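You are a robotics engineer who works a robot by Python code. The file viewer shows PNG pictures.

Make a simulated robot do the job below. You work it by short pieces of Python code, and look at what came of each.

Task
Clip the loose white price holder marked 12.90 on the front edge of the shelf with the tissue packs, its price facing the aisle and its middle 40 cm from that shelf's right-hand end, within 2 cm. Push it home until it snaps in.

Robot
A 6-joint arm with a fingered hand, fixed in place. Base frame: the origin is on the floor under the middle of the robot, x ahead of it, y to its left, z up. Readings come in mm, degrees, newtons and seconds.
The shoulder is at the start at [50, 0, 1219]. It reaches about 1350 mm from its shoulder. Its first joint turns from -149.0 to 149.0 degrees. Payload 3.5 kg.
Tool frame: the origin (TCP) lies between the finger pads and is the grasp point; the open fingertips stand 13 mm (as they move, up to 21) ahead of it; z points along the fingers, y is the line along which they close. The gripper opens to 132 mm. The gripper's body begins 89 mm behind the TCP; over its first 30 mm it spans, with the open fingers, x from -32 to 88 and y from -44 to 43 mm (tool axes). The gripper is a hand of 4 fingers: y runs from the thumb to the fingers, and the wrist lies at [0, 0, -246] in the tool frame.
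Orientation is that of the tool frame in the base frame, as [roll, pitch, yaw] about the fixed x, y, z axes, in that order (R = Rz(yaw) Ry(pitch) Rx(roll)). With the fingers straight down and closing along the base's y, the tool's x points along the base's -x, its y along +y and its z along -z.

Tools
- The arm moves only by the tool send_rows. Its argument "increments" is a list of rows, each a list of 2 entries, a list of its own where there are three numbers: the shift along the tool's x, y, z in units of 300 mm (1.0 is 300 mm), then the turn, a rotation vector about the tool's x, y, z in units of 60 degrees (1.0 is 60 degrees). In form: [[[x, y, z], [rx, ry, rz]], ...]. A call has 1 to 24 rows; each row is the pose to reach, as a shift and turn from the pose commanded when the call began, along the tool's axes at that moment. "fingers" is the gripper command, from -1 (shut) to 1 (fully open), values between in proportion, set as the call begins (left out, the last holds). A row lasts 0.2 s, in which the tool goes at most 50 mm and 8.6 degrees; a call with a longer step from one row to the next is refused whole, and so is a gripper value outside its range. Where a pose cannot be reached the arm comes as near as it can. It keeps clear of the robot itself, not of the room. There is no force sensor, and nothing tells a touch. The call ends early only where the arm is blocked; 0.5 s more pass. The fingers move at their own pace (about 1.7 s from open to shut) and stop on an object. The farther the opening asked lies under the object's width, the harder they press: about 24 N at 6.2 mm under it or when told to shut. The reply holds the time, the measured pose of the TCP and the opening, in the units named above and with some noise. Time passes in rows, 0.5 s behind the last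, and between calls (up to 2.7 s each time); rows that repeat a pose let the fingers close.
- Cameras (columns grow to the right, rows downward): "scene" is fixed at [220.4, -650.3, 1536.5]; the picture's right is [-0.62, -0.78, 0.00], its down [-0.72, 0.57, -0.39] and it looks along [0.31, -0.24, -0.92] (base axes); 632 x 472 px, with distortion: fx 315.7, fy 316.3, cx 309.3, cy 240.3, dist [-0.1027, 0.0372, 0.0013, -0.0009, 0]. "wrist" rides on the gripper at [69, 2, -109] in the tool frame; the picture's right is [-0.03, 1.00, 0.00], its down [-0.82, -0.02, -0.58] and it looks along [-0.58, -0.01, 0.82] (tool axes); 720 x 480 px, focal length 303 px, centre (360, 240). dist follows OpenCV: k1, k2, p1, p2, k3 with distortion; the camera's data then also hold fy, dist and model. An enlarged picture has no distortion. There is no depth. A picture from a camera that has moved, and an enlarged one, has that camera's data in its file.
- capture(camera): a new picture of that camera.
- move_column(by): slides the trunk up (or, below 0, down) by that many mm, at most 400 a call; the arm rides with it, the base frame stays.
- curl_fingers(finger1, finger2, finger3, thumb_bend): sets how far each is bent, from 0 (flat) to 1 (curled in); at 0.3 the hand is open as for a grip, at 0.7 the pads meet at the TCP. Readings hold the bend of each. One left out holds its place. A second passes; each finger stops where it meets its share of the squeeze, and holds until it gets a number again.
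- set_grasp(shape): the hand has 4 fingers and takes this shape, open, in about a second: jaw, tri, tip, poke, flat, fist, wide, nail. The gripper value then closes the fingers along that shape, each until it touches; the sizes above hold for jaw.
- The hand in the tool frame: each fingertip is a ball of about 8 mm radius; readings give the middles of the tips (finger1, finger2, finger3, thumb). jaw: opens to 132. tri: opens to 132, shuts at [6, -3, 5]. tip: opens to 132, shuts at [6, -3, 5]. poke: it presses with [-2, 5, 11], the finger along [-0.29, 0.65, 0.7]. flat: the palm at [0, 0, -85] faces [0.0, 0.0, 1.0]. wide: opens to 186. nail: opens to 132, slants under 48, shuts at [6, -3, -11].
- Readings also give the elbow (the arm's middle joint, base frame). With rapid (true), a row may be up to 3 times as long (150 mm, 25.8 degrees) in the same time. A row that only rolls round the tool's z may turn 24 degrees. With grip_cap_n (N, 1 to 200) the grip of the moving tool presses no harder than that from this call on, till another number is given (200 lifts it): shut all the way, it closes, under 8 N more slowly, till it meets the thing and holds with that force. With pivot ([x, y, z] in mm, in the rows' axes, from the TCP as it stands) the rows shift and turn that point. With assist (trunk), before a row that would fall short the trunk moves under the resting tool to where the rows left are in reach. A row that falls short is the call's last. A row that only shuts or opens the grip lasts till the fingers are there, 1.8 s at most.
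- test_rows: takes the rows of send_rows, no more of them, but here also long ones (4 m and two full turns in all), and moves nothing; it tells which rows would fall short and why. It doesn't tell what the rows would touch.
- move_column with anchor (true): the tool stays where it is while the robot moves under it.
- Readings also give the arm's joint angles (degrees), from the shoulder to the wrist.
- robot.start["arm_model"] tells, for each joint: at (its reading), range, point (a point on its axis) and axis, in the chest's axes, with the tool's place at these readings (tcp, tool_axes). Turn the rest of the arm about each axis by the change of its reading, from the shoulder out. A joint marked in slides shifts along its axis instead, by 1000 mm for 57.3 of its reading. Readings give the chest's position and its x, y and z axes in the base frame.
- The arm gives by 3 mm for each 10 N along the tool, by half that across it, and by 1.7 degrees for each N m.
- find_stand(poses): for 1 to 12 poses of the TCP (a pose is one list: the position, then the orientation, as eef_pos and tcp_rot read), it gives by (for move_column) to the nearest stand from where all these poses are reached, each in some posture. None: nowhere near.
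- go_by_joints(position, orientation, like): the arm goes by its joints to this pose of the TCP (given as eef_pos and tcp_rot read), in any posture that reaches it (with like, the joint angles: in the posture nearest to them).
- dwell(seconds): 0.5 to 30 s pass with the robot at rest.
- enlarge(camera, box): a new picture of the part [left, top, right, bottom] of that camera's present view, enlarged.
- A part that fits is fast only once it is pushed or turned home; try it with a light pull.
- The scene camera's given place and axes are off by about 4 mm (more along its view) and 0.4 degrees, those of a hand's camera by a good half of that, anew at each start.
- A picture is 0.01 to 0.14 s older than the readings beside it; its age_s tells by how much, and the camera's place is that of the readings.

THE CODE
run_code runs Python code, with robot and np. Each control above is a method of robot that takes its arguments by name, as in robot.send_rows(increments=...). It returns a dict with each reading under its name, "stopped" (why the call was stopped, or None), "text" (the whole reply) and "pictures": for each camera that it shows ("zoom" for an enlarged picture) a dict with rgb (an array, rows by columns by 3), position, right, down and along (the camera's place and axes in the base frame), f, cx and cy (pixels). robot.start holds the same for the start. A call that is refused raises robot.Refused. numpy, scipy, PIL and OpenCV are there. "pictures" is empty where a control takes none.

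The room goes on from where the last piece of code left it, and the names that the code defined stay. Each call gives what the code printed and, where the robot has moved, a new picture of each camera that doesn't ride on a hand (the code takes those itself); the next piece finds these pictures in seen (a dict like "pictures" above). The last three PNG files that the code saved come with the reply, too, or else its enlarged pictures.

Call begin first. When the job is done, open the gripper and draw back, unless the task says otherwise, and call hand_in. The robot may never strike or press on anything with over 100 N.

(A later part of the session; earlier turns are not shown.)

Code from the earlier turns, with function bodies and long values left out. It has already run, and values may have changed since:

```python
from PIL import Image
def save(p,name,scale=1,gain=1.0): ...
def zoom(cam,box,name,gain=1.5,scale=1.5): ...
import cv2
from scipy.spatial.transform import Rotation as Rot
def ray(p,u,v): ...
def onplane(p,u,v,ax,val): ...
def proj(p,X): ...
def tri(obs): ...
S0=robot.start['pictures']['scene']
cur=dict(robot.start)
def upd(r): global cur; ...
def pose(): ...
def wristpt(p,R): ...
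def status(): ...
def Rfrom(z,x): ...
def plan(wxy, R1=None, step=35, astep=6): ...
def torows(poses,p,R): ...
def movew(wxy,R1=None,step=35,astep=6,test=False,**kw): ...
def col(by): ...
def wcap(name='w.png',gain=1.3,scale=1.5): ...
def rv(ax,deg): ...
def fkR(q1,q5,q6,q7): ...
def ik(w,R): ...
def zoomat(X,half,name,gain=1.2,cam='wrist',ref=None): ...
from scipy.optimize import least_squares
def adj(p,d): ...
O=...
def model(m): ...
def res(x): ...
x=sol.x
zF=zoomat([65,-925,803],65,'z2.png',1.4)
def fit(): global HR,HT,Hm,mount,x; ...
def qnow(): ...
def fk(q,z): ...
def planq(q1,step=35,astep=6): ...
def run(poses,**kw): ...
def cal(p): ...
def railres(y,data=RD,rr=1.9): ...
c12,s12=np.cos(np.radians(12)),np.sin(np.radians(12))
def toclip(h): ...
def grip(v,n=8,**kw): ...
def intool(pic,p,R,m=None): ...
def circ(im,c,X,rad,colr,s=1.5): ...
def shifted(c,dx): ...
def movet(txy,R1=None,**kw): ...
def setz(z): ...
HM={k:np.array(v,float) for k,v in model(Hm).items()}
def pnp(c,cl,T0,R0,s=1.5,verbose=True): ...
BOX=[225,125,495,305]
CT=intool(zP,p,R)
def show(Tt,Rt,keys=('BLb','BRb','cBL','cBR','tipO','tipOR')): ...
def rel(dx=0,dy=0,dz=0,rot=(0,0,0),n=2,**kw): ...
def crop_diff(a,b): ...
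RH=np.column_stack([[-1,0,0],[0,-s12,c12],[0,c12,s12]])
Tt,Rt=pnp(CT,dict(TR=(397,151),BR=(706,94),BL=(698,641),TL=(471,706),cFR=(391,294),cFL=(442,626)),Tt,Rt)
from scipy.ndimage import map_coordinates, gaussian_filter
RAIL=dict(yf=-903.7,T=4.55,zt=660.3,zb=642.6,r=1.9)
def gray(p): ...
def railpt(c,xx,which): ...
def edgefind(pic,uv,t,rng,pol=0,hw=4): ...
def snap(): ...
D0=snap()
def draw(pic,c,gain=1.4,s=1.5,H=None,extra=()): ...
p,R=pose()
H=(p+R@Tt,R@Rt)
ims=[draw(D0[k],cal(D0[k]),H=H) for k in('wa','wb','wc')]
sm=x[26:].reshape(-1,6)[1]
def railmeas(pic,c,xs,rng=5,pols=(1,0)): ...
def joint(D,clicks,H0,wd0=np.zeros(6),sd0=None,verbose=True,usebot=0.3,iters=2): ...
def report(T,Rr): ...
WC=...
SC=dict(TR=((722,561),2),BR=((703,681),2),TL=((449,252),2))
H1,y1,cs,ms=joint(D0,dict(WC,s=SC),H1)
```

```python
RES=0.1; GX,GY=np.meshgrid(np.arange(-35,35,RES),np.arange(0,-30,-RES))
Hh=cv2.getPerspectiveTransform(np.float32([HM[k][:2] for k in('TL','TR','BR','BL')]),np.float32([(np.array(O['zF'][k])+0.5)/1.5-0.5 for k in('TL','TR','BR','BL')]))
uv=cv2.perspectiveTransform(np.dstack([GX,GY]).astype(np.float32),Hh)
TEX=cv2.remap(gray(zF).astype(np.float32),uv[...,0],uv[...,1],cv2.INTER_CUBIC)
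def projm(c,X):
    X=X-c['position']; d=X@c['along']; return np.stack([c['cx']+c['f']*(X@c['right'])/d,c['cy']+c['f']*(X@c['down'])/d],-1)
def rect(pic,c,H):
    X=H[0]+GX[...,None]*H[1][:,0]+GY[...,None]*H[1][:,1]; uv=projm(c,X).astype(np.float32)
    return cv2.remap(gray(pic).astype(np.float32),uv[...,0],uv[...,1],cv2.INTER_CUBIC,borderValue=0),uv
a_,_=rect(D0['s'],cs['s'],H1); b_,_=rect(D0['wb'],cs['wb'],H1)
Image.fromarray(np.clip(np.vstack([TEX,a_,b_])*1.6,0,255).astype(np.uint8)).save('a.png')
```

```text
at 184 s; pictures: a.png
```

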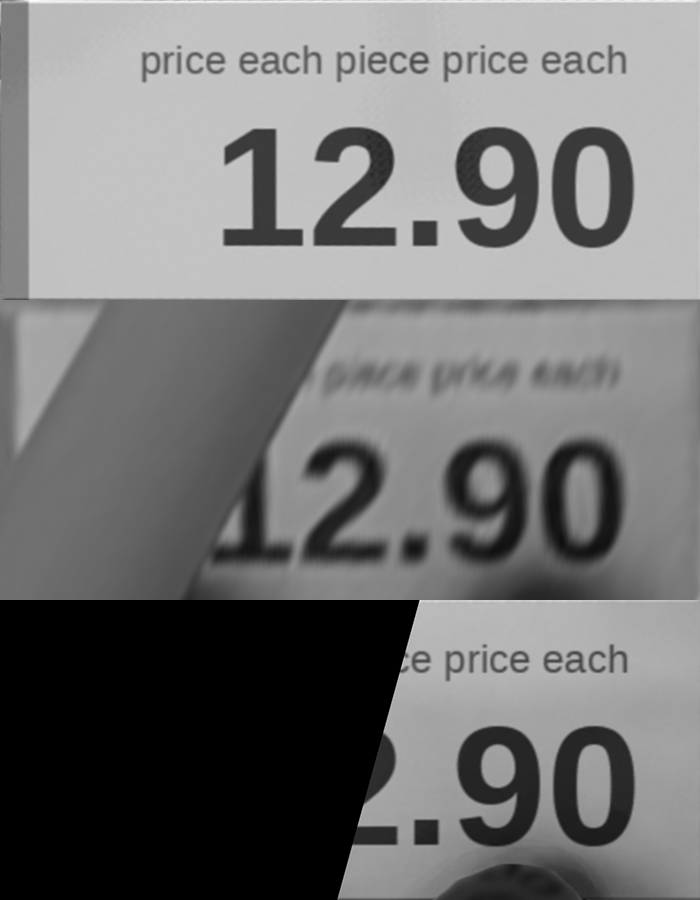

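```python
PATCH={'p1':(135,235,38,88),'p2':(235,335,38,88),'p3':(335,435,38,88),'p4':(435,535,38,88),'p5':(535,640,38,88),'d1':(212,308,115,255),'d2':(308,405,115,255),'d9':(448,545,115,255),'d0':(545,645,115,255)}
for k,(a0,a1,b0,b1) in PATCH.items(): HM[k]=np.array([GX[0,(a0+a1)//2],GY[(b0+b1)//2,0],0])
TEXb=gaussian_filter(TEX,3)
def patches(pic,c,H,names,blur=False,m=36,thr=0.75):
    im,uv=rect(pic,c,H); out={}
    for k in names:
        a0,a1,b0,b1=PATCH[k]; t=(TEXb if blur else TEX)[b0:b1,a0:a1]
        mm=cv2.matchTemplate(im[b0-m:b1+m,a0-m:a1+m],t,cv2.TM_CCOEFF_NORMED); _,mx,_,(i,j)=cv2.minMaxLoc(mm)
        if mx<thr or i in(0,mm.shape[1]-1) or j in (0,mm.shape[0]-1): continue
        di=(mm[j,i-1]-mm[j,i+1])/(2*(mm[j,i-1]-2*mx+mm[j,i+1])); dj=(mm[j-1,i]-mm[j+1,i])/(2*(mm[j-1,i]-2*mx+mm[j+1,i]))
        X=HM[k]+np.array([(i+di-m)*RES,-(j+dj-m)*RES,0]); out[k]=(proj(c,H[0]+H[1]@X),1.0)
    return out
def snap():
    D={}; p,R=pose(); D['p'],D['R']=p,R
    for k,b in dict(wa=[285,0,465,120],wb=[285,110,465,230],wc=[285,260,465,380],wh=BOX).items(): D[k]=robot.enlarge(camera='wrist',box=b)['pictures']['zoom']
    u,v=proj(S0,[703,-903,662])
    D['s']=robot.enlarge(camera='scene',box=[int(u-30),int(v-22),int(u+30),int(v+23)])['pictures']['zoom']
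    return D
XS=dict(wa=np.arange(590,660,4),wb=np.arange(645,662,2),wc=np.arange(752,880,6),wh=[],s=np.r_[np.arange(600,660,3),np.arange(790,815,3)])
ST=dict(sd=y1[12:18].copy(),wd=y1[6:12].copy())
def camof(pic,d):
    c=adj(pic,d); return c['position'],np.column_stack([c['right'],c['down'],c['along']])
cp,cR=camof(D0['wa'],mount+y1[6:12]); ST['Hc']=(cR.T@(H1[0]-cp),cR.T@H1[1])
def measure(D,clicks={},verbose=True,iters=3,pic=True):
    y=np.r_[0,0,0,0,0,0,ST['wd'],ST['sd']]; Hc=ST['Hc']
    def cam(k,y): return adj(D[k],y[12:18]) if k=='s' else adj(D[k],mount+y[6:12])
    def Hof(y):
        cp,cR=camof(D['wa'],mount+y[6:12]); return cp+cR@(Hc[0]+y[:3]),cR@Hc[1]@Rot.from_rotvec(np.radians(y[3:6])).as_matrix()
    for it in range(iters):
        ms={k:railmeas(D[k],cam(k,y),XS[k],rng=(22 if k!='s' else 8) if it==0 else 3) for k in XS}
        ms['s']=[m for m in ms['s'] if m[0]=='top']
        if it==0: ms={k:[m for m in v if m[0]=='top'] for k,v in ms.items()}
        H=Hof(y); cl={k:dict(clicks.get(k,{})) for k in XS}
        cl['wh'].update(patches(D['wh'],cam('wh',y),H,list(PATCH)))
        cl['s'].update(patches(D['s'],cam('s',y),H,['d2','d9','d0','p4','p5'],blur=True,thr=0.7))
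        def f(y):
            out=[]; T,Rr=Hof(y)
            for k in XS:
                c=cam(k,y)
                for wh,xx,uv,n in ms[k]: out.append((proj(c,railpt(c,xx,wh))-uv)@n/(1.0 if wh=='top' else 6.0))
                for nm,(uv,s_) in cl[k].items(): out+=list((proj(c,T+Rr@HM[nm])-((np.array(uv)+0.5)/s_-0.5))/(0.7 if s_!=1 or k=='s' else 0.3))
            out+=list(y[6:12]/[2,2,2,.3,.3,.3])+list((y[12:18]-ST['sd'])/[2,2,2,.2,.2,.2])
            return np.array(out)
        so=least_squares(f,y,loss='soft_l1'); y=so.x
    H=Hof(y); cp,cR=camof(D['wa'],mount+y[6:12])
    ST['Hc']=(cR.T@(H[0]-cp),cR.T@H[1]); ST['wd']=y[6:12]*0.7; ST['H']=H
    if verbose:
        print('cost %.1f'%so.cost,len(so.fun),'patches',len(cl['wh']),list(cl['s']),'in-hand change',y[:6],'wd',y[6:12]); report(*H)
    if pic: Image.fromarray(draw(D['s'],cam('s',y),H=H,gain=1.7,s=1.7)).save('o2.png'); save(D['wh'],'z1.png',1.5,1.3)
    return H
D1=snap(); H=measure(D1,WC); H=measure(D1)
```

```text
cost 19.0 132 patches 9 ['d2', 'd9', 'd0', 'p4', 'p5'] in-hand change [-0.11 -0.15  0.31 -0.19  0.24 -0.07] wd [ 0.19  1.59 -3.18  0.02 -0.12  0.  ]
end -21 mouth y offset 3.53 back tip above rail 18.09 front tip 19.11 to seat 26.91
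end 21 mouth y offset 3.76 back tip above rail 18.03 front tip 19.05 to seat 26.85
x 701.6168782979718 rot err (base xyz) [-0.12 -0.08 -0.32]
cost 2.7 115 patches 9 ['d2', 'd9', 'd0', 'p4', 'p5'] in-hand change [-0.02 -0.02 -0.12 -0.   -0.03  0.  ] wd [ 0.18  1.59 -3.08  0.02 -0.11  0.01]
end -21 mouth y offset 3.52 back tip above rail 18.10 front tip 19.12 to seat 26.92
end 21 mouth y offset 3.77 back tip above rail 18.05 front tip 19.07 to seat 26.87
x 701.5907230025961 rot err (base xyz) [-0.1  -0.07 -0.35]
at 184 s; pictures: o2.png, z1.png
```

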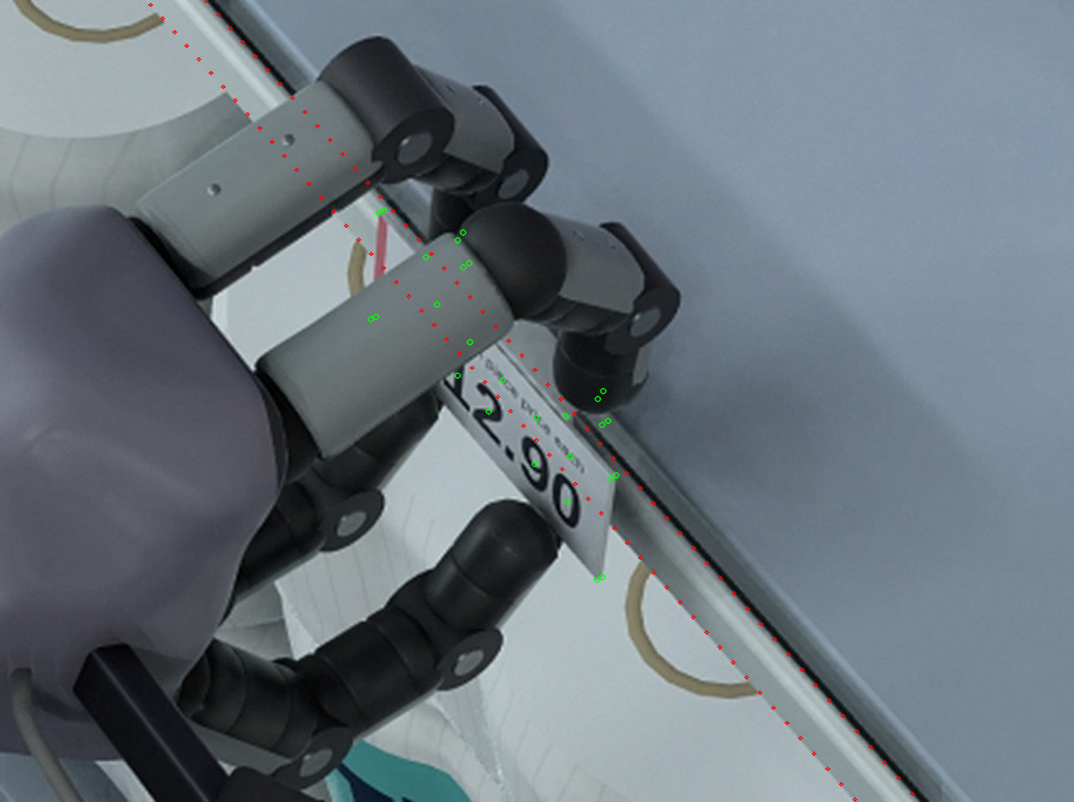

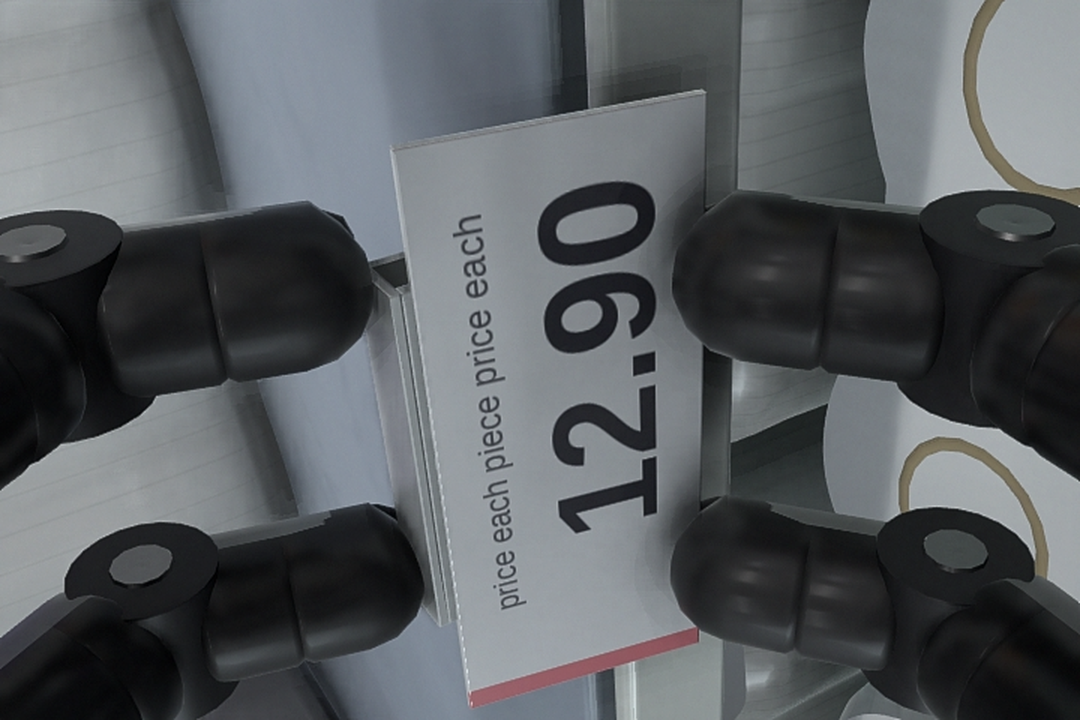

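```python
def relw(dx=0,dy=0,dz=0,rotw=(0,0,0),n=3,**kw):
    p,R=pose(); d=R.T@np.array([dx,dy,dz],float); return rel(*d,rot=R.T@np.array(rotw,float),n=n,**kw)
relw(dx=1.5,dy=-3.6,rotw=(0,0,0.3)); status()
H=measure(snap(),pic=False)
col(-12); status()
H=measure(snap())
```

```text
t 184.6 tcp [ 704.4 -908.3  667.8] rot [-120.7, 1.8, 179.1] wrist [ 703.78 -696.4   793.54] gap 29.2 q [46.8, 0.0, 13.2, 14.0, -49.0, -51.1, -116.5]
cost 2.5 111 patches 9 ['d2', 'd9', 'd0', 'p4', 'p5'] in-hand change [-0.07 -0.06  0.1  -0.21 -0.01 -0.02] wd [-1.08  1.36 -2.71  0.03 -0.18  0.07]
end -21 mouth y offset 0.99 back tip above rail 17.85 front tip 18.88 to seat 26.68
end 21 mouth y offset 0.89 back tip above rail 17.79 front tip 18.81 to seat 26.61
x 704.705088776809 rot err (base xyz) [-0.02 -0.09  0.14]
t 185.5 tcp [ 705.1 -909.7  656. ] rot [-120.8, 1.8, 179.1] wrist [ 704.46 -698.02  782.11] gap 29.2 q [46.8, 0.0, 13.2, 14.0, -48.9, -51.1, -116.6]
cost 0.8 101 patches 9 [] in-hand change [-0.02 -0.01  0.07 -0.03  0.05 -0.01] wd [ 0.36  0.35 -0.55  0.02 -0.02  0.07]
end -21 mouth y offset -2.07 back tip above rail 4.62 front tip 5.68 to seat 13.46
end 21 mouth y offset -2.19 back tip above rail 4.56 front tip 5.61 to seat 13.40
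x 706.91434168913 rot err (base xyz) [ 0.28 -0.09  0.17]
at 186 s; pictures: scene, o2.png, z1.png
```

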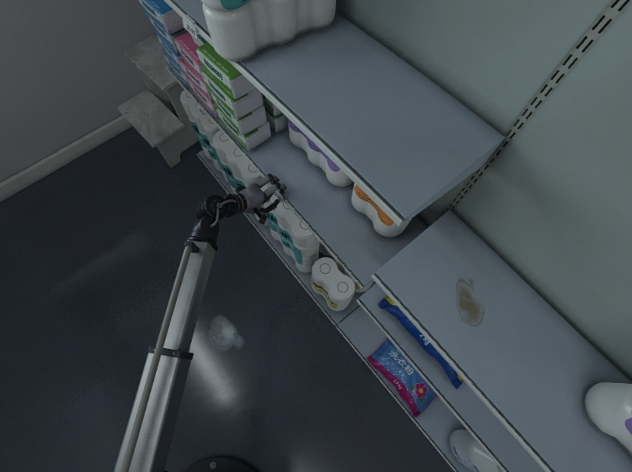

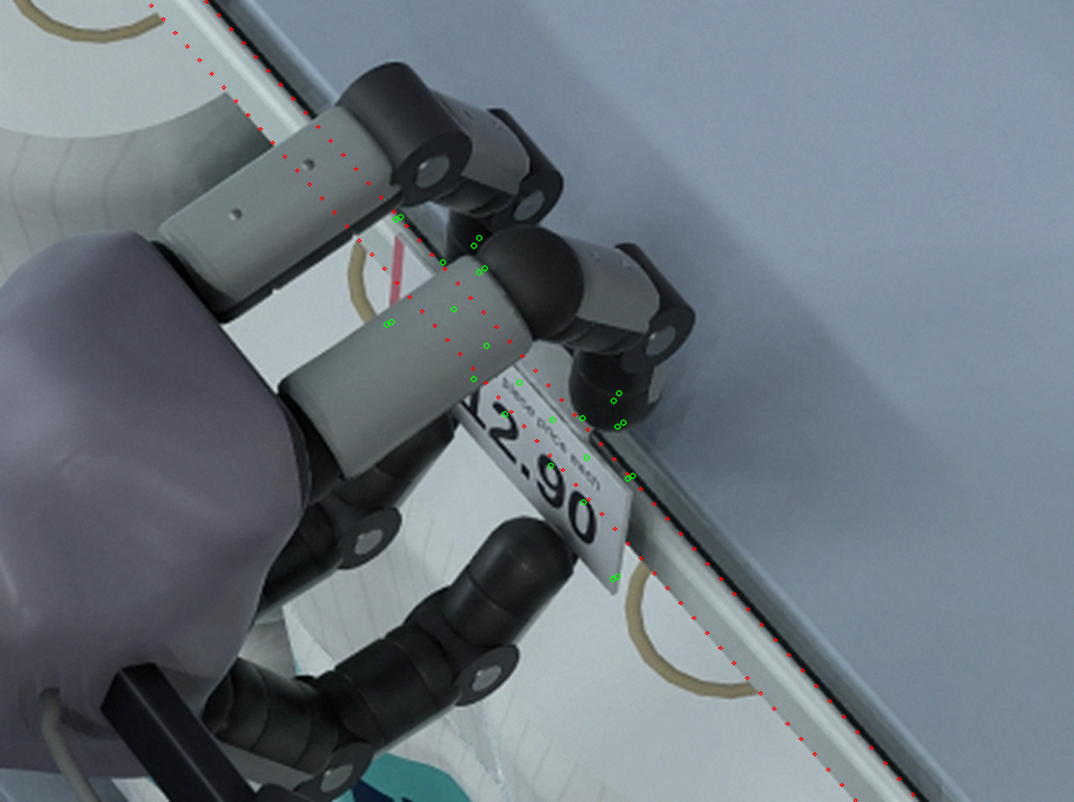

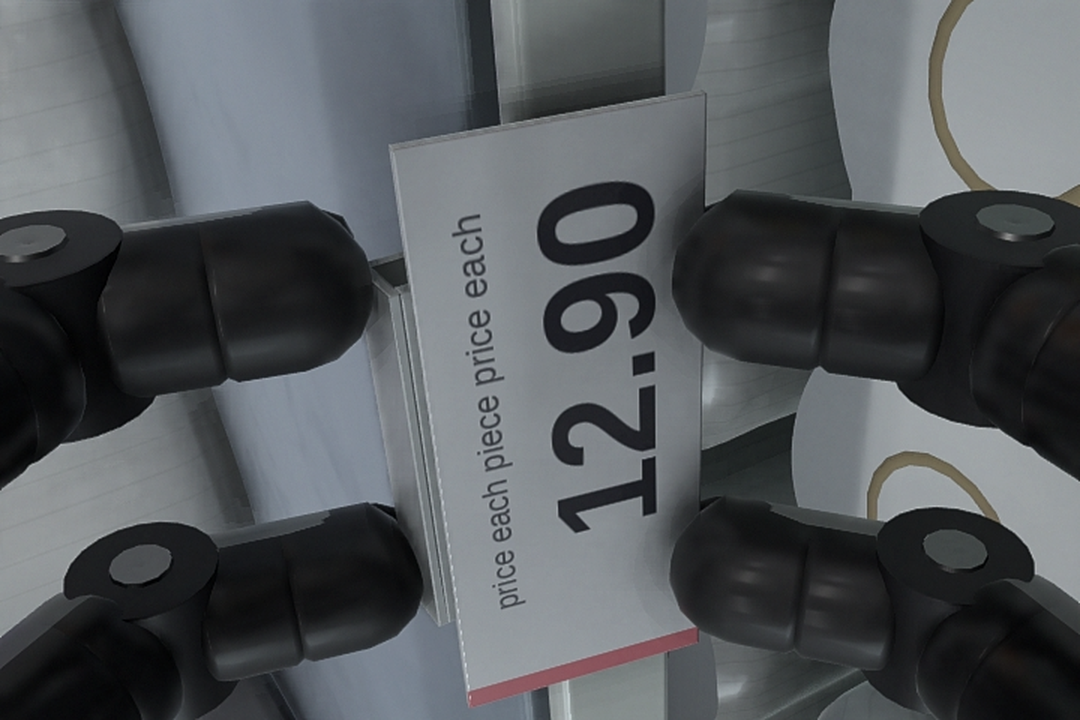

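```python
_patches=patches
def patches(pic,c,H,names,blur=False,m=36,thr=0.75):
    if not blur: return _patches(pic,c,H,names,blur,m,thr)
    sl=(slice(110,260,4),slice(400,650,4)); X=H[0]+GX[sl][...,None]*H[1][:,0]+GY[sl][...,None]*H[1][:,1]; uv=projm(c,X).astype(np.float32)
    g=gray(pic).astype(np.float32); t=TEXb[sl].ravel(); best=(-1,0,0)
    for dx in range(-30,31,2):
        for dy in range(-30,31,2):
            v=cv2.remap(g,uv[...,0]+dx,uv[...,1]+dy,cv2.INTER_LINEAR).ravel(); s_=np.corrcoef(v,t)[0,1]
            if s_>best[0]: best=(s_,dx,dy)
    c2=dict(c); c2['cx']=c['cx']+best[1]; c2['cy']=c['cy']+best[2]
    return _patches(pic,c2,H,names,blur,m,thr)
sh=np.array([0,-2.3,-1.5]); RAIL.update(yf=-906.0,zt=658.8,zb=640.8)
M_=np.column_stack([S0['right'],S0['down'],S0['along']]); ST['sd'][:3]+=M_.T@sh; ST['wd']=np.zeros(6)
D=snap(); H=measure(D,iters=4); H=measure(snap())
```

```text
cost 1.4 117 patches 9 ['d2', 'd9', 'd0', 'p4', 'p5'] in-hand change [ 0.    0.   -0.05  0.   -0.04  0.01] wd [ 0.69 -0.13 -0.76  0.03 -0.06  0.04]
end -21 mouth y offset 0.28 back tip above rail 5.84 front tip 6.89 to seat 14.68
end 21 mouth y offset 0.20 back tip above rail 5.80 front tip 6.85 to seat 14.64
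x 706.3611489344994 rot err (base xyz) [ 0.23 -0.06  0.12]
cost 1.4 117 patches 9 ['d2', 'd9', 'd0', 'p4', 'p5'] in-hand change [0. 0. 0. 0. 0. 0.] wd [ 0.69 -0.13 -0.76  0.03 -0.06  0.04]
end -21 mouth y offset 0.28 back tip above rail 5.84 front tip 6.89 to seat 14.68
end 21 mouth y offset 0.20 back tip above rail 5.80 front tip 6.85 to seat 14.64
x 706.3627648187007 rot err (base xyz) [ 0.23 -0.06  0.12]
at 186 s; pictures: o2.png, z1.png
```

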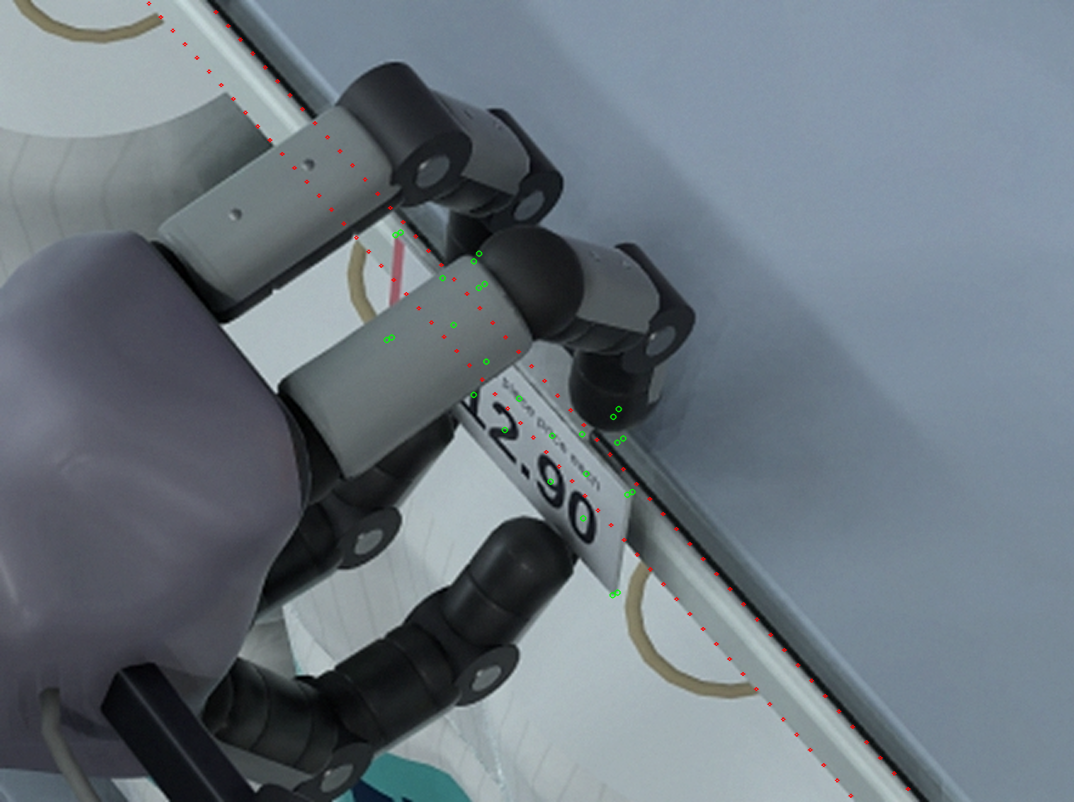

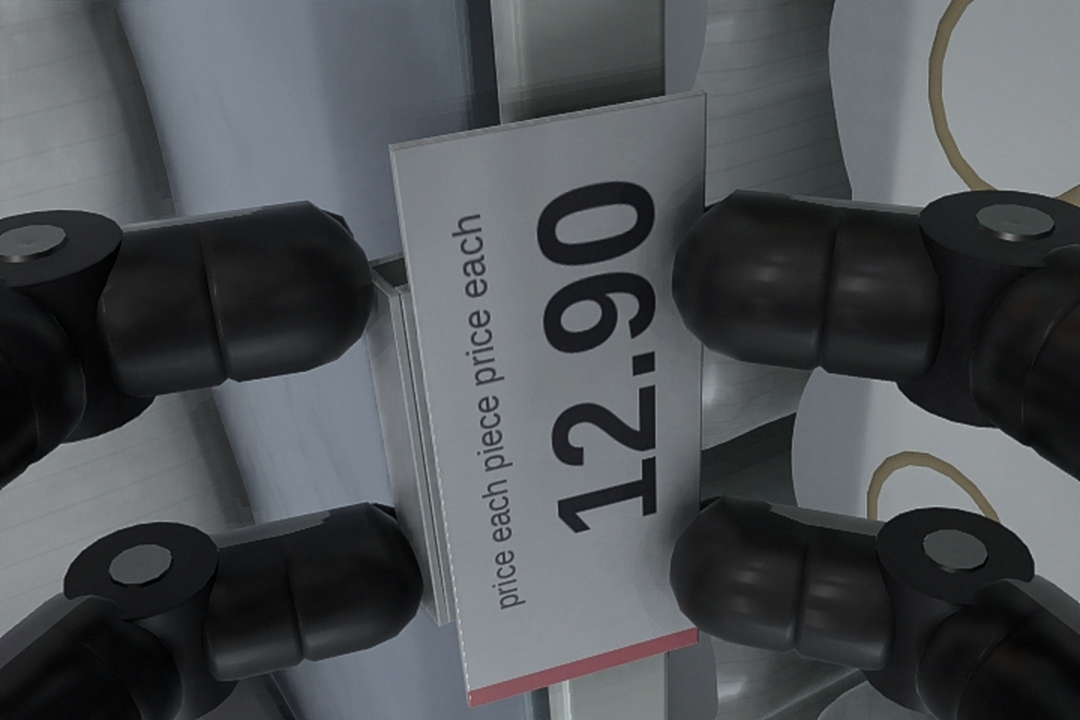

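```python
col(-4); status()
H=measure(snap(),iters=4,pic=False)
```

```text
t 186.1 tcp [ 704.7 -909.2  653.3] rot [-120.8, 1.7, 179.1] wrist [ 704.28 -697.52  779.41] gap 28.6 q [46.8, 0.0, 13.2, 14.0, -48.8, -51.1, -116.7]
cost 1.1 118 patches 9 ['d2', 'd9', 'd0', 'p4', 'p5'] in-hand change [-0.2  -0.08  0.22 -0.33 -0.16  0.1 ] wd [-0.3  -0.2  -0.12  0.05 -0.13  0.07]
end -21 mouth y offset 0.05 back tip above rail 1.95 front tip 3.04 to seat 10.81
end 21 mouth y offset 0.05 back tip above rail 1.99 front tip 3.08 to seat 10.85
x 705.2094096111612 rot err (base xyz) [0.59 0.06 0.  ]
at 186 s; pictures: scene, 239_zoom.png, 240_zoom.png, 241_zoom.png
```

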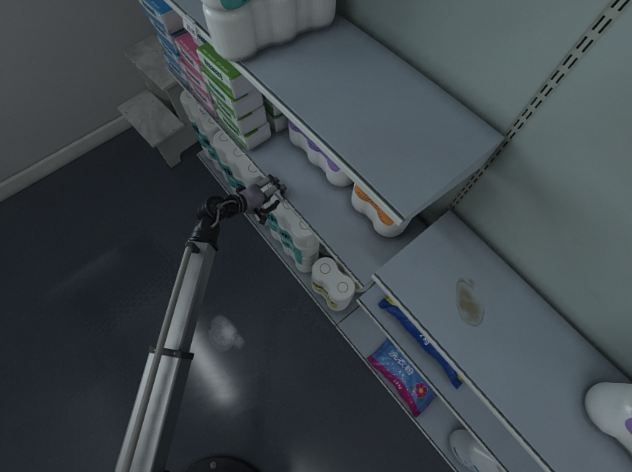

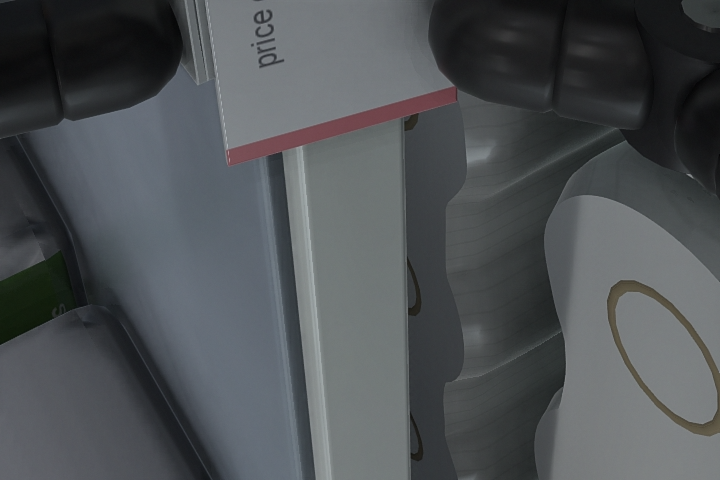

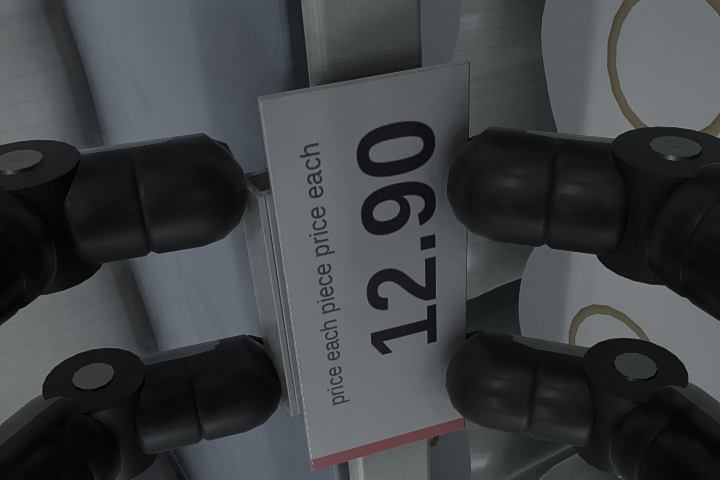

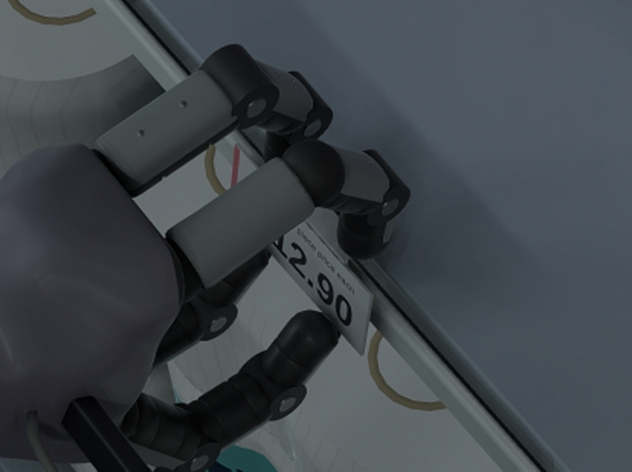

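```python
for d in (2.5,2.0):
    col(-d); status()
    H=measure(snap(),iters=4)
```

```text
t 186.9 tcp [ 705.  -908.5  649.7] rot [-120.7, 1.8, 179.2] wrist [ 704.01 -696.6   775.44] gap 28.6 q [46.8, 0.0, 13.2, 14.0, -48.9, -51.1, -116.6]
cost 1.2 117 patches 9 ['d2', 'd9', 'd0', 'p4', 'p5'] in-hand change [ 0.03  0.03 -0.03  0.1   0.    0.02] wd [ 0.02 -0.54  0.34  0.04 -0.09  0.03]
end -21 mouth y offset 0.06 back tip above rail -0.34 front tip 0.73 to seat 8.51
end 21 mouth y offset 0.08 back tip above rail -0.27 front tip 0.80 to seat 8.58
x 705.2559065185642 rot err (base xyz) [ 0.43  0.09 -0.03]
t 187.6 tcp [ 704.3 -907.3  648.6] rot [-120.6, 1.8, 179.2] wrist [ 703.32 -695.18  773.97] gap 28.6 q [46.8, 0.0, 13.2, 14.0, -49.0, -51.0, -116.5]
cost 1.1 117 patches 9 ['d2', 'd9', 'd0', 'p4', 'p5'] in-hand change [ 0.07  0.04 -0.06  0.19 -0.05 -0.  ] wd [ 0.58 -0.24 -0.05  0.03 -0.04  0.06]
end -21 mouth y offset -0.06 back tip above rail -2.46 front tip -1.40 to seat 6.39
end 21 mouth y offset -0.01 back tip above rail -2.39 front tip -1.34 to seat 6.45
x 704.6395658198772 rot err (base xyz) [ 0.24  0.09 -0.07]
at 188 s; pictures: scene, o2.png, z1.png
```

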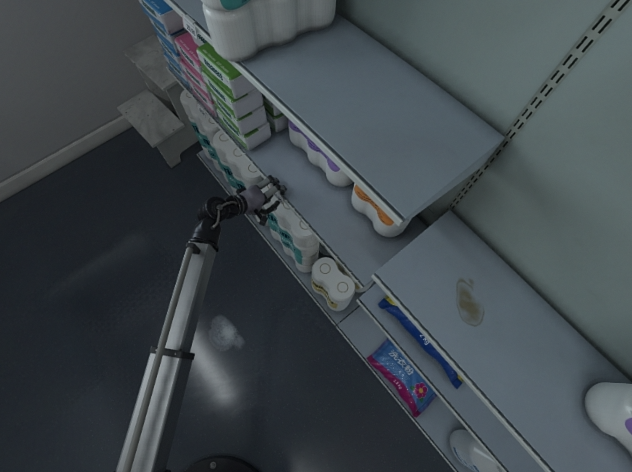

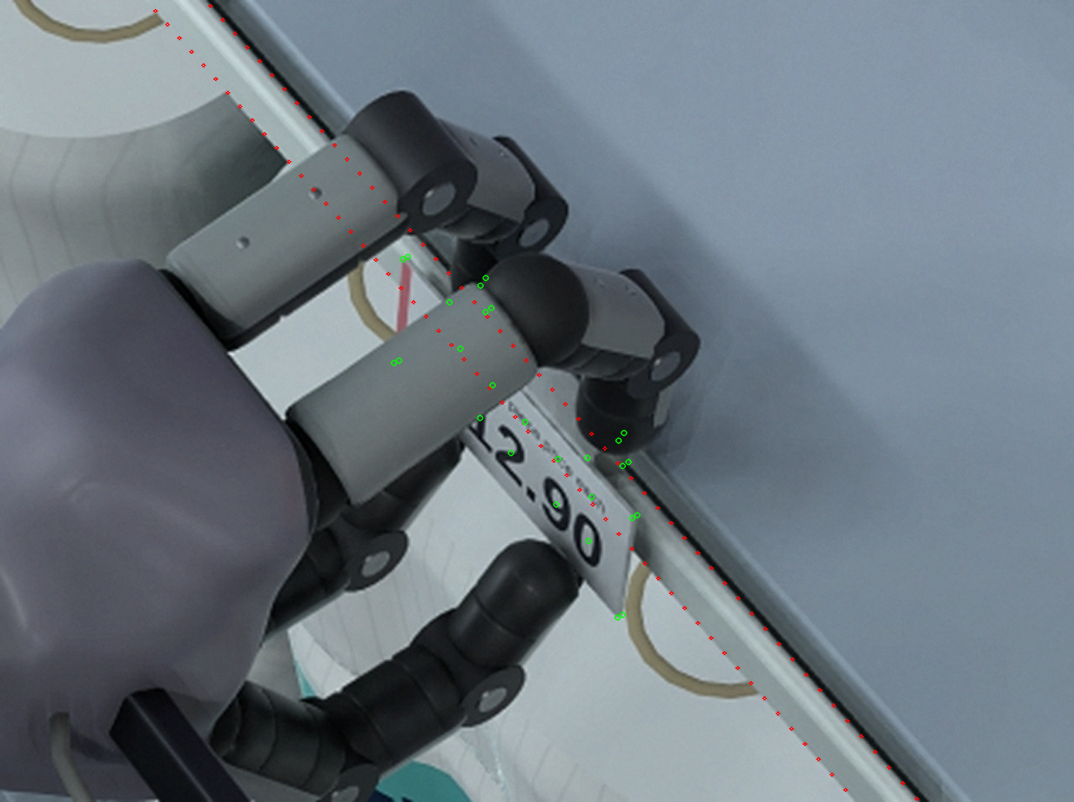

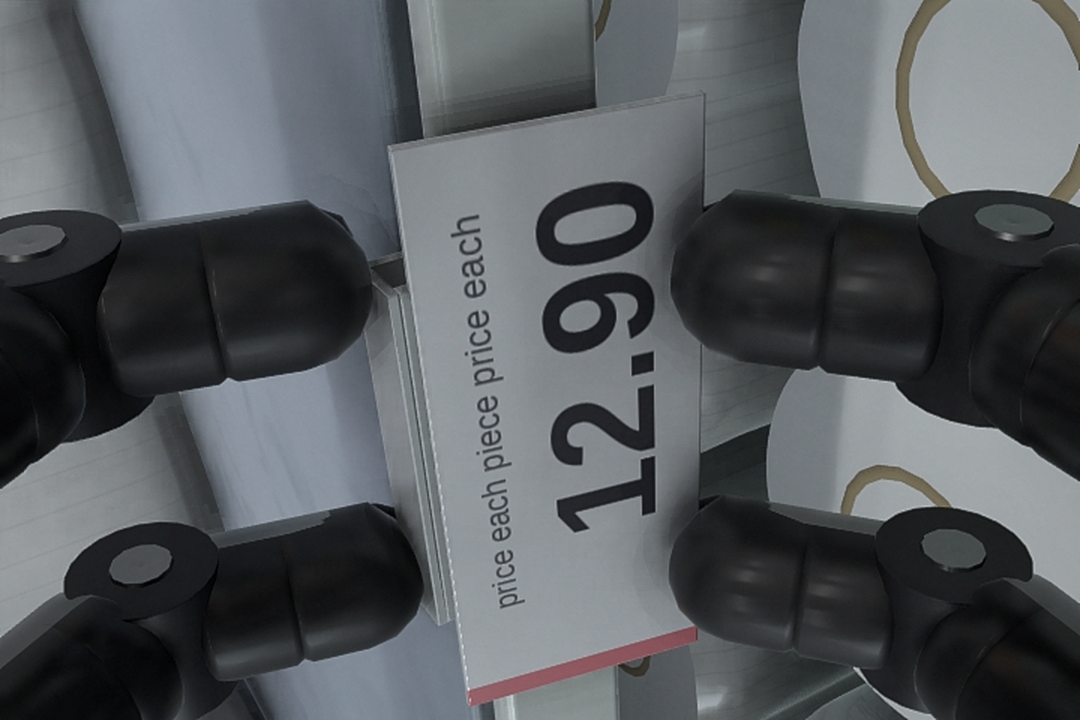

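```python
for d in (2.0,2.0):
    col(-d); status()
    H=measure(snap(),iters=4)
```

```text
t 188.2 tcp [ 704.4 -908.7  644.6] rot [-120.6, 1.8, 179.2] wrist [ 703.42 -696.58  769.97] gap 28.6 q [46.8, 0.0, 13.2, 14.0, -49.0, -51.1, -116.6]
cost 14.8 95 patches 9 ['d2', 'd9', 'd0', 'p4', 'p5'] in-hand change [ 0.06  0.04  0.01  0.16 -0.    0.01] wd [ 0.11 -0.91  1.37 -0.05 -0.29  0.89]
end -21 mouth y offset -0.69 back tip above rail -6.39 front tip -5.33 to seat 2.45
end 21 mouth y offset -0.40 back tip above rail -6.86 front tip -5.80 to seat 1.99
x 705.7890751658725 rot err (base xyz) [ 0.27 -0.64 -0.39]
t 188.7 tcp [ 704.5 -908.1  643.8] rot [-120.6, 1.8, 179.2] wrist [ 703.52 -695.98  769.17] gap 28.6 q [46.8, 0.0, 13.2, 14.0, -49.0, -51.0, -116.5]
cost 1.1 117 patches 9 ['d2', 'd9', 'd0', 'p4', 'p5'] in-hand change [-0.01 -0.   -0.06  0.   -0.04 -0.01] wd [-1.02 -0.   -0.28  0.03 -0.09  0.02]
end -21 mouth y offset 0.14 back tip above rail -7.05 front tip -6.02 to seat 1.78
end 21 mouth y offset 0.25 back tip above rail -6.96 front tip -5.92 to seat 1.87
x 704.9365621619177 rot err (base xyz) [ 0.02  0.12 -0.15]
at 189 s; pictures: scene, o2.png, z1.png
```

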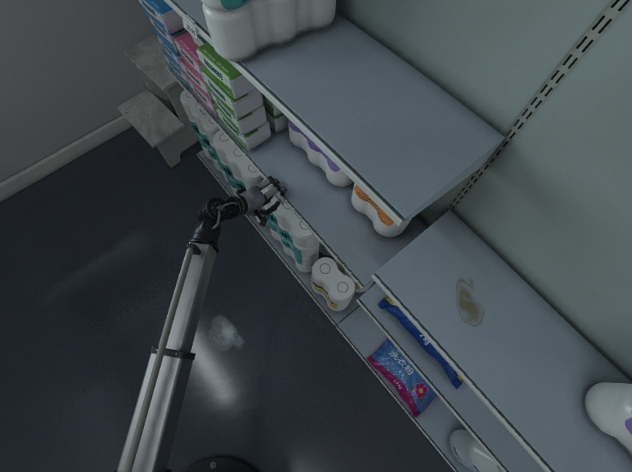

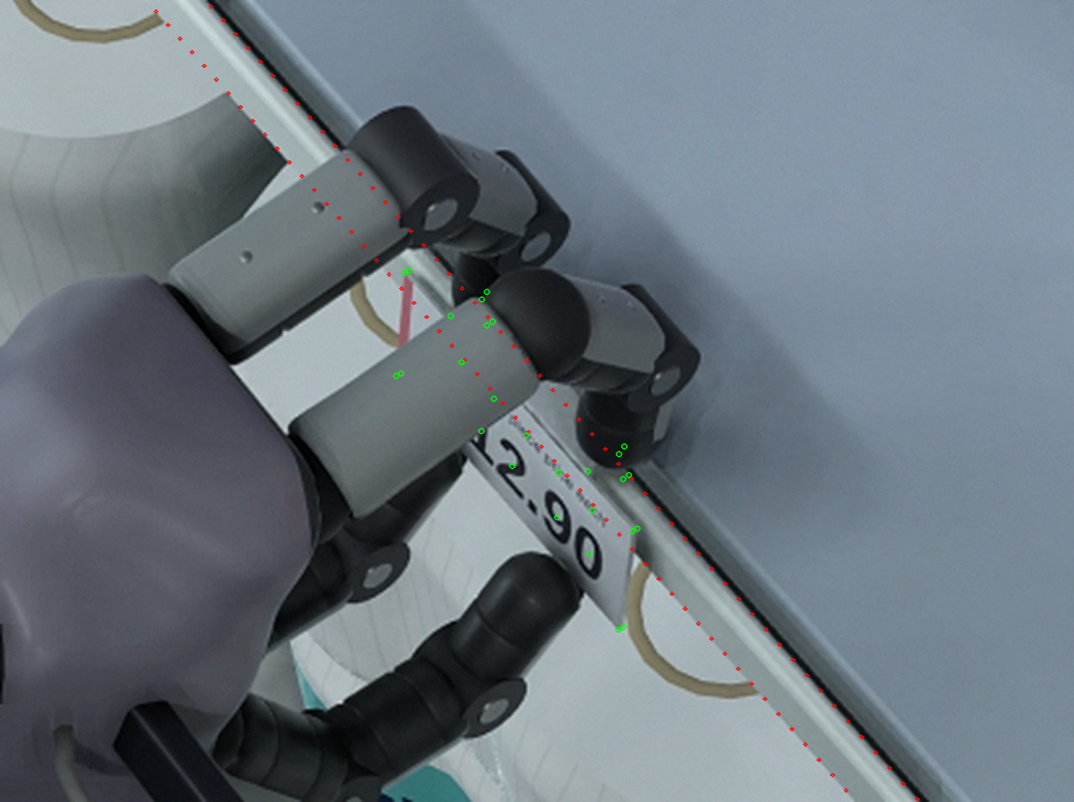

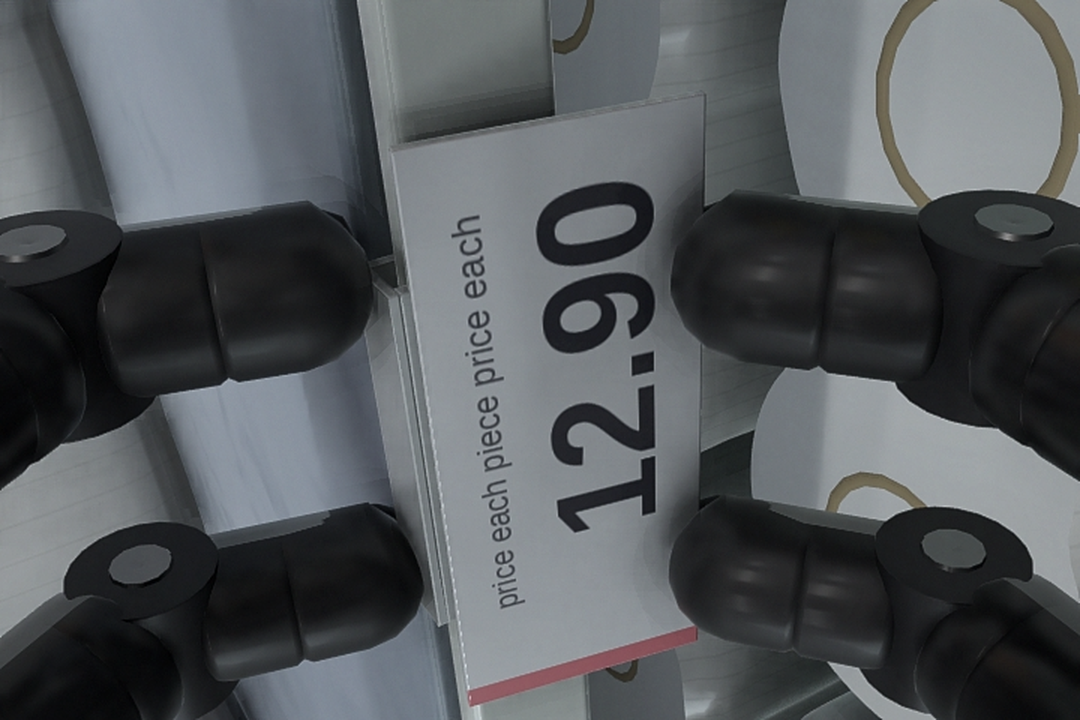

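```python
for d in (1.5,1.5):
    col(-d); upd(robot.dwell(seconds=0.5)); status(); print(cur['fingertips'])
    H=measure(snap(),iters=4)
```

```text
t 189.8 tcp [ 704.6 -907.9  643.7] rot [-120.7, 1.8, 179.2] wrist [ 703.61 -696.    769.44] gap 28.6 q [46.8, 0.0, 13.2, 14.0, -48.8, -51.1, -116.6]
[[17.6, 21.1, -10.8], [-18.0, 22.3, -10.3], [-17.3, -21.7, -11.3], [17.4, -23.6, -10.5]]
cost 1.3 114 patches 9 ['d2', 'd9', 'd0', 'p4', 'p5'] in-hand change [-0.04 -0.02  0.   -0.07 -0.01 -0.01] wd [-0.91  0.11 -0.82  0.05 -0.07  0.  ]
end -21 mouth y offset 0.34 back tip above rail -7.08 front tip -6.03 to seat 1.76
end 21 mouth y offset 0.37 back tip above rail -7.04 front tip -6.00 to seat 1.80
x 706.1227513842783 rot err (base xyz) [ 0.15  0.05 -0.04]
t 190.9 tcp [ 704.5 -907.5  642.1] rot [-120.6, 1.8, 179.1] wrist [ 703.89 -695.38  767.47] gap 29.1 q [46.8, 0.0, 13.2, 14.0, -49.0, -51.0, -116.6]
[[18.2, 20.0, -10.4], [-18.8, 21.4, -11.8], [-17.7, -23.4, -12.3], [18.2, -24.8, -11.3]]
cost 1.0 116 patches 9 ['d2', 'd9', 'd0', 'p4', 'p5'] in-hand change [-1.05 -0.11  0.15 -0.74 -0.   -0.12] wd [-0.51 -0.57  0.22  0.04 -0.09  0.07]
end -21 mouth y offset 0.30 back tip above rail -7.44 front tip -6.34 to seat 1.43
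end 21 mouth y offset 0.39 back tip above rail -7.42 front tip -6.31 to seat 1.45
x 705.7886967610892 rot err (base xyz) [ 0.77  0.03 -0.12]
at 191 s; pictures: scene, o2.png, z1.png
```

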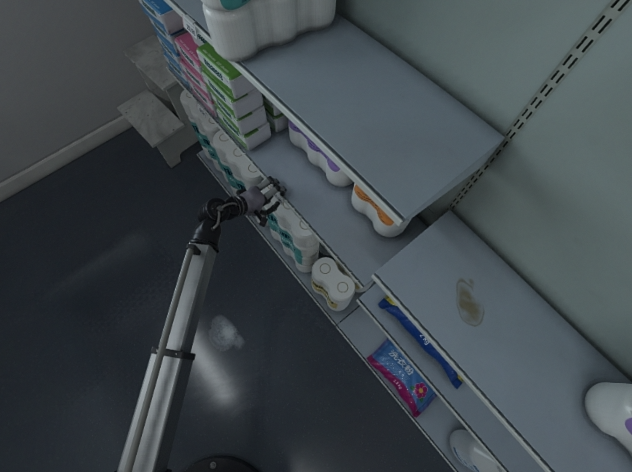

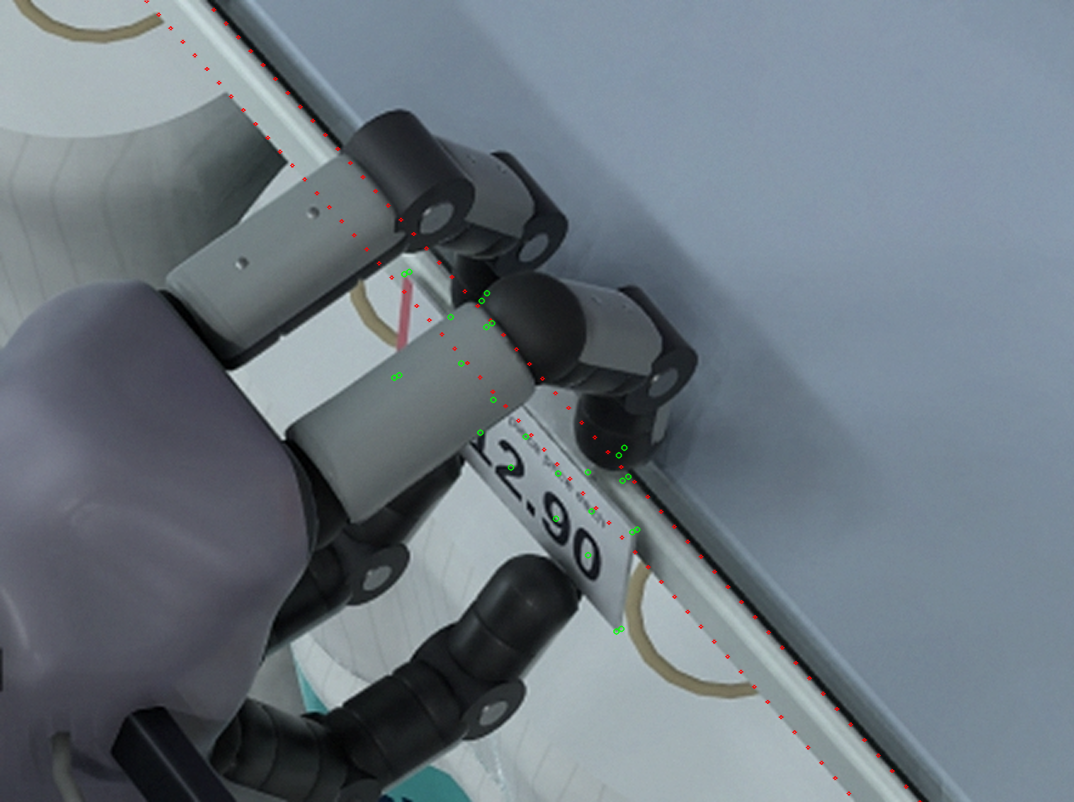

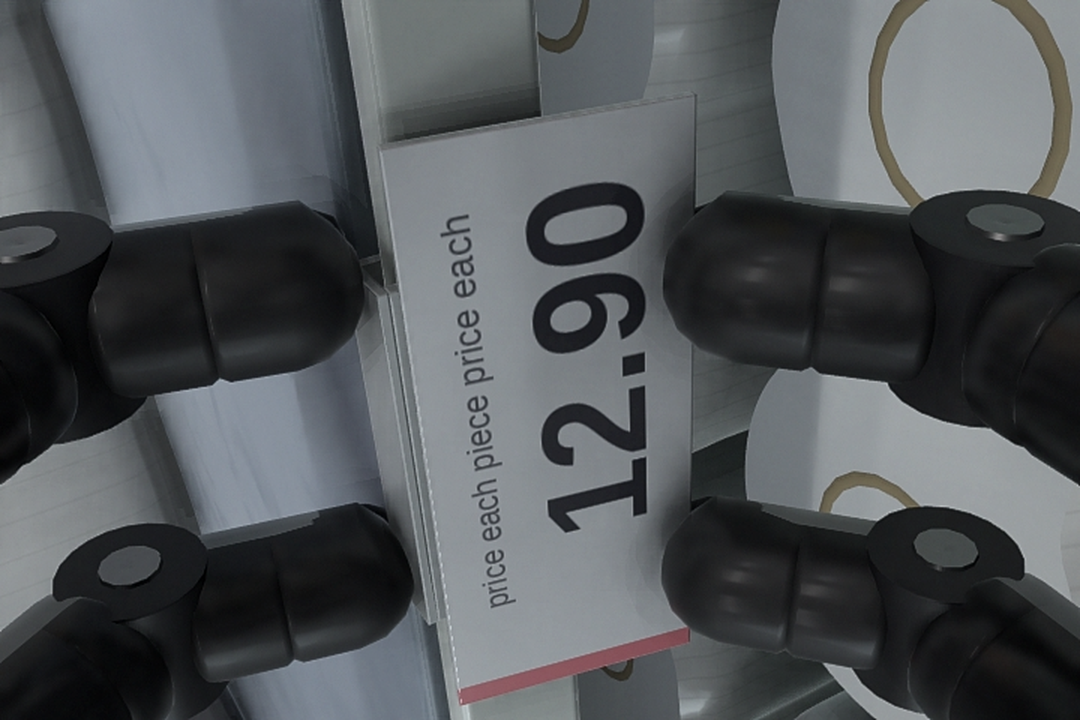

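```python
for d in (2.0,2.0):
    col(-d); upd(robot.dwell(seconds=0.5)); status(); print(cur['fingertips'])
    H=measure(snap(),iters=4)
```

```text
t 192.1 tcp [ 704.7 -908.1  641.8] rot [-120.4, 1.6, 179.2] wrist [ 704.19 -695.55  766.44] gap 29.7 q [46.8, 0.0, 13.2, 14.0, -49.3, -51.0, -116.5]
[[18.1, 19.3, -12.1], [-17.9, 20.5, -11.8], [-18.2, -23.8, -11.3], [18.2, -24.8, -11.3]]
cost 1.1 117 patches 9 ['d2', 'd9', 'd0', 'p4', 'p5'] in-hand change [-0.82  0.01 -0.02 -0.62 -0.03 -0.01] wd [-0.9   0.49 -1.11  0.01 -0.07  0.02]
end -21 mouth y offset 0.30 back tip above rail -7.61 front tip -6.47 to seat 1.28
end 21 mouth y offset 0.39 back tip above rail -7.55 front tip -6.42 to seat 1.33
x 704.9521072743046 rot err (base xyz) [ 1.12  0.07 -0.12]
t 193.3 tcp [ 703.1 -906.4  640.2] rot [-120.2, 1.7, 179.2] wrist [ 702.4  -693.41  764.09] gap 30.3 q [46.7, 0.0, 13.2, 14.0, -49.5, -51.0, -116.4]
[[18.1, 19.3, -12.1], [-17.9, 20.5, -11.8], [-17.8, -24.3, -12.7], [18.4, -25.8, -10.5]]
cost 1.4 116 patches 9 ['d2', 'd9', 'd0', 'p4', 'p5'] in-hand change [-1.02 -0.43  0.37 -2.34  0.22 -0.36] wd [-1.62 -0.49  0.44  0.04 -0.12  0.08]
end -21 mouth y offset 0.31 back tip above rail -8.02 front tip -6.68 to seat 0.95
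end 21 mouth y offset 0.31 back tip above rail -8.22 front tip -6.88 to seat 0.75
x 704.7882143034677 rot err (base xyz) [ 3.27 -0.27  0.02]
at 193 s; pictures: scene, o2.png, z1.png
```

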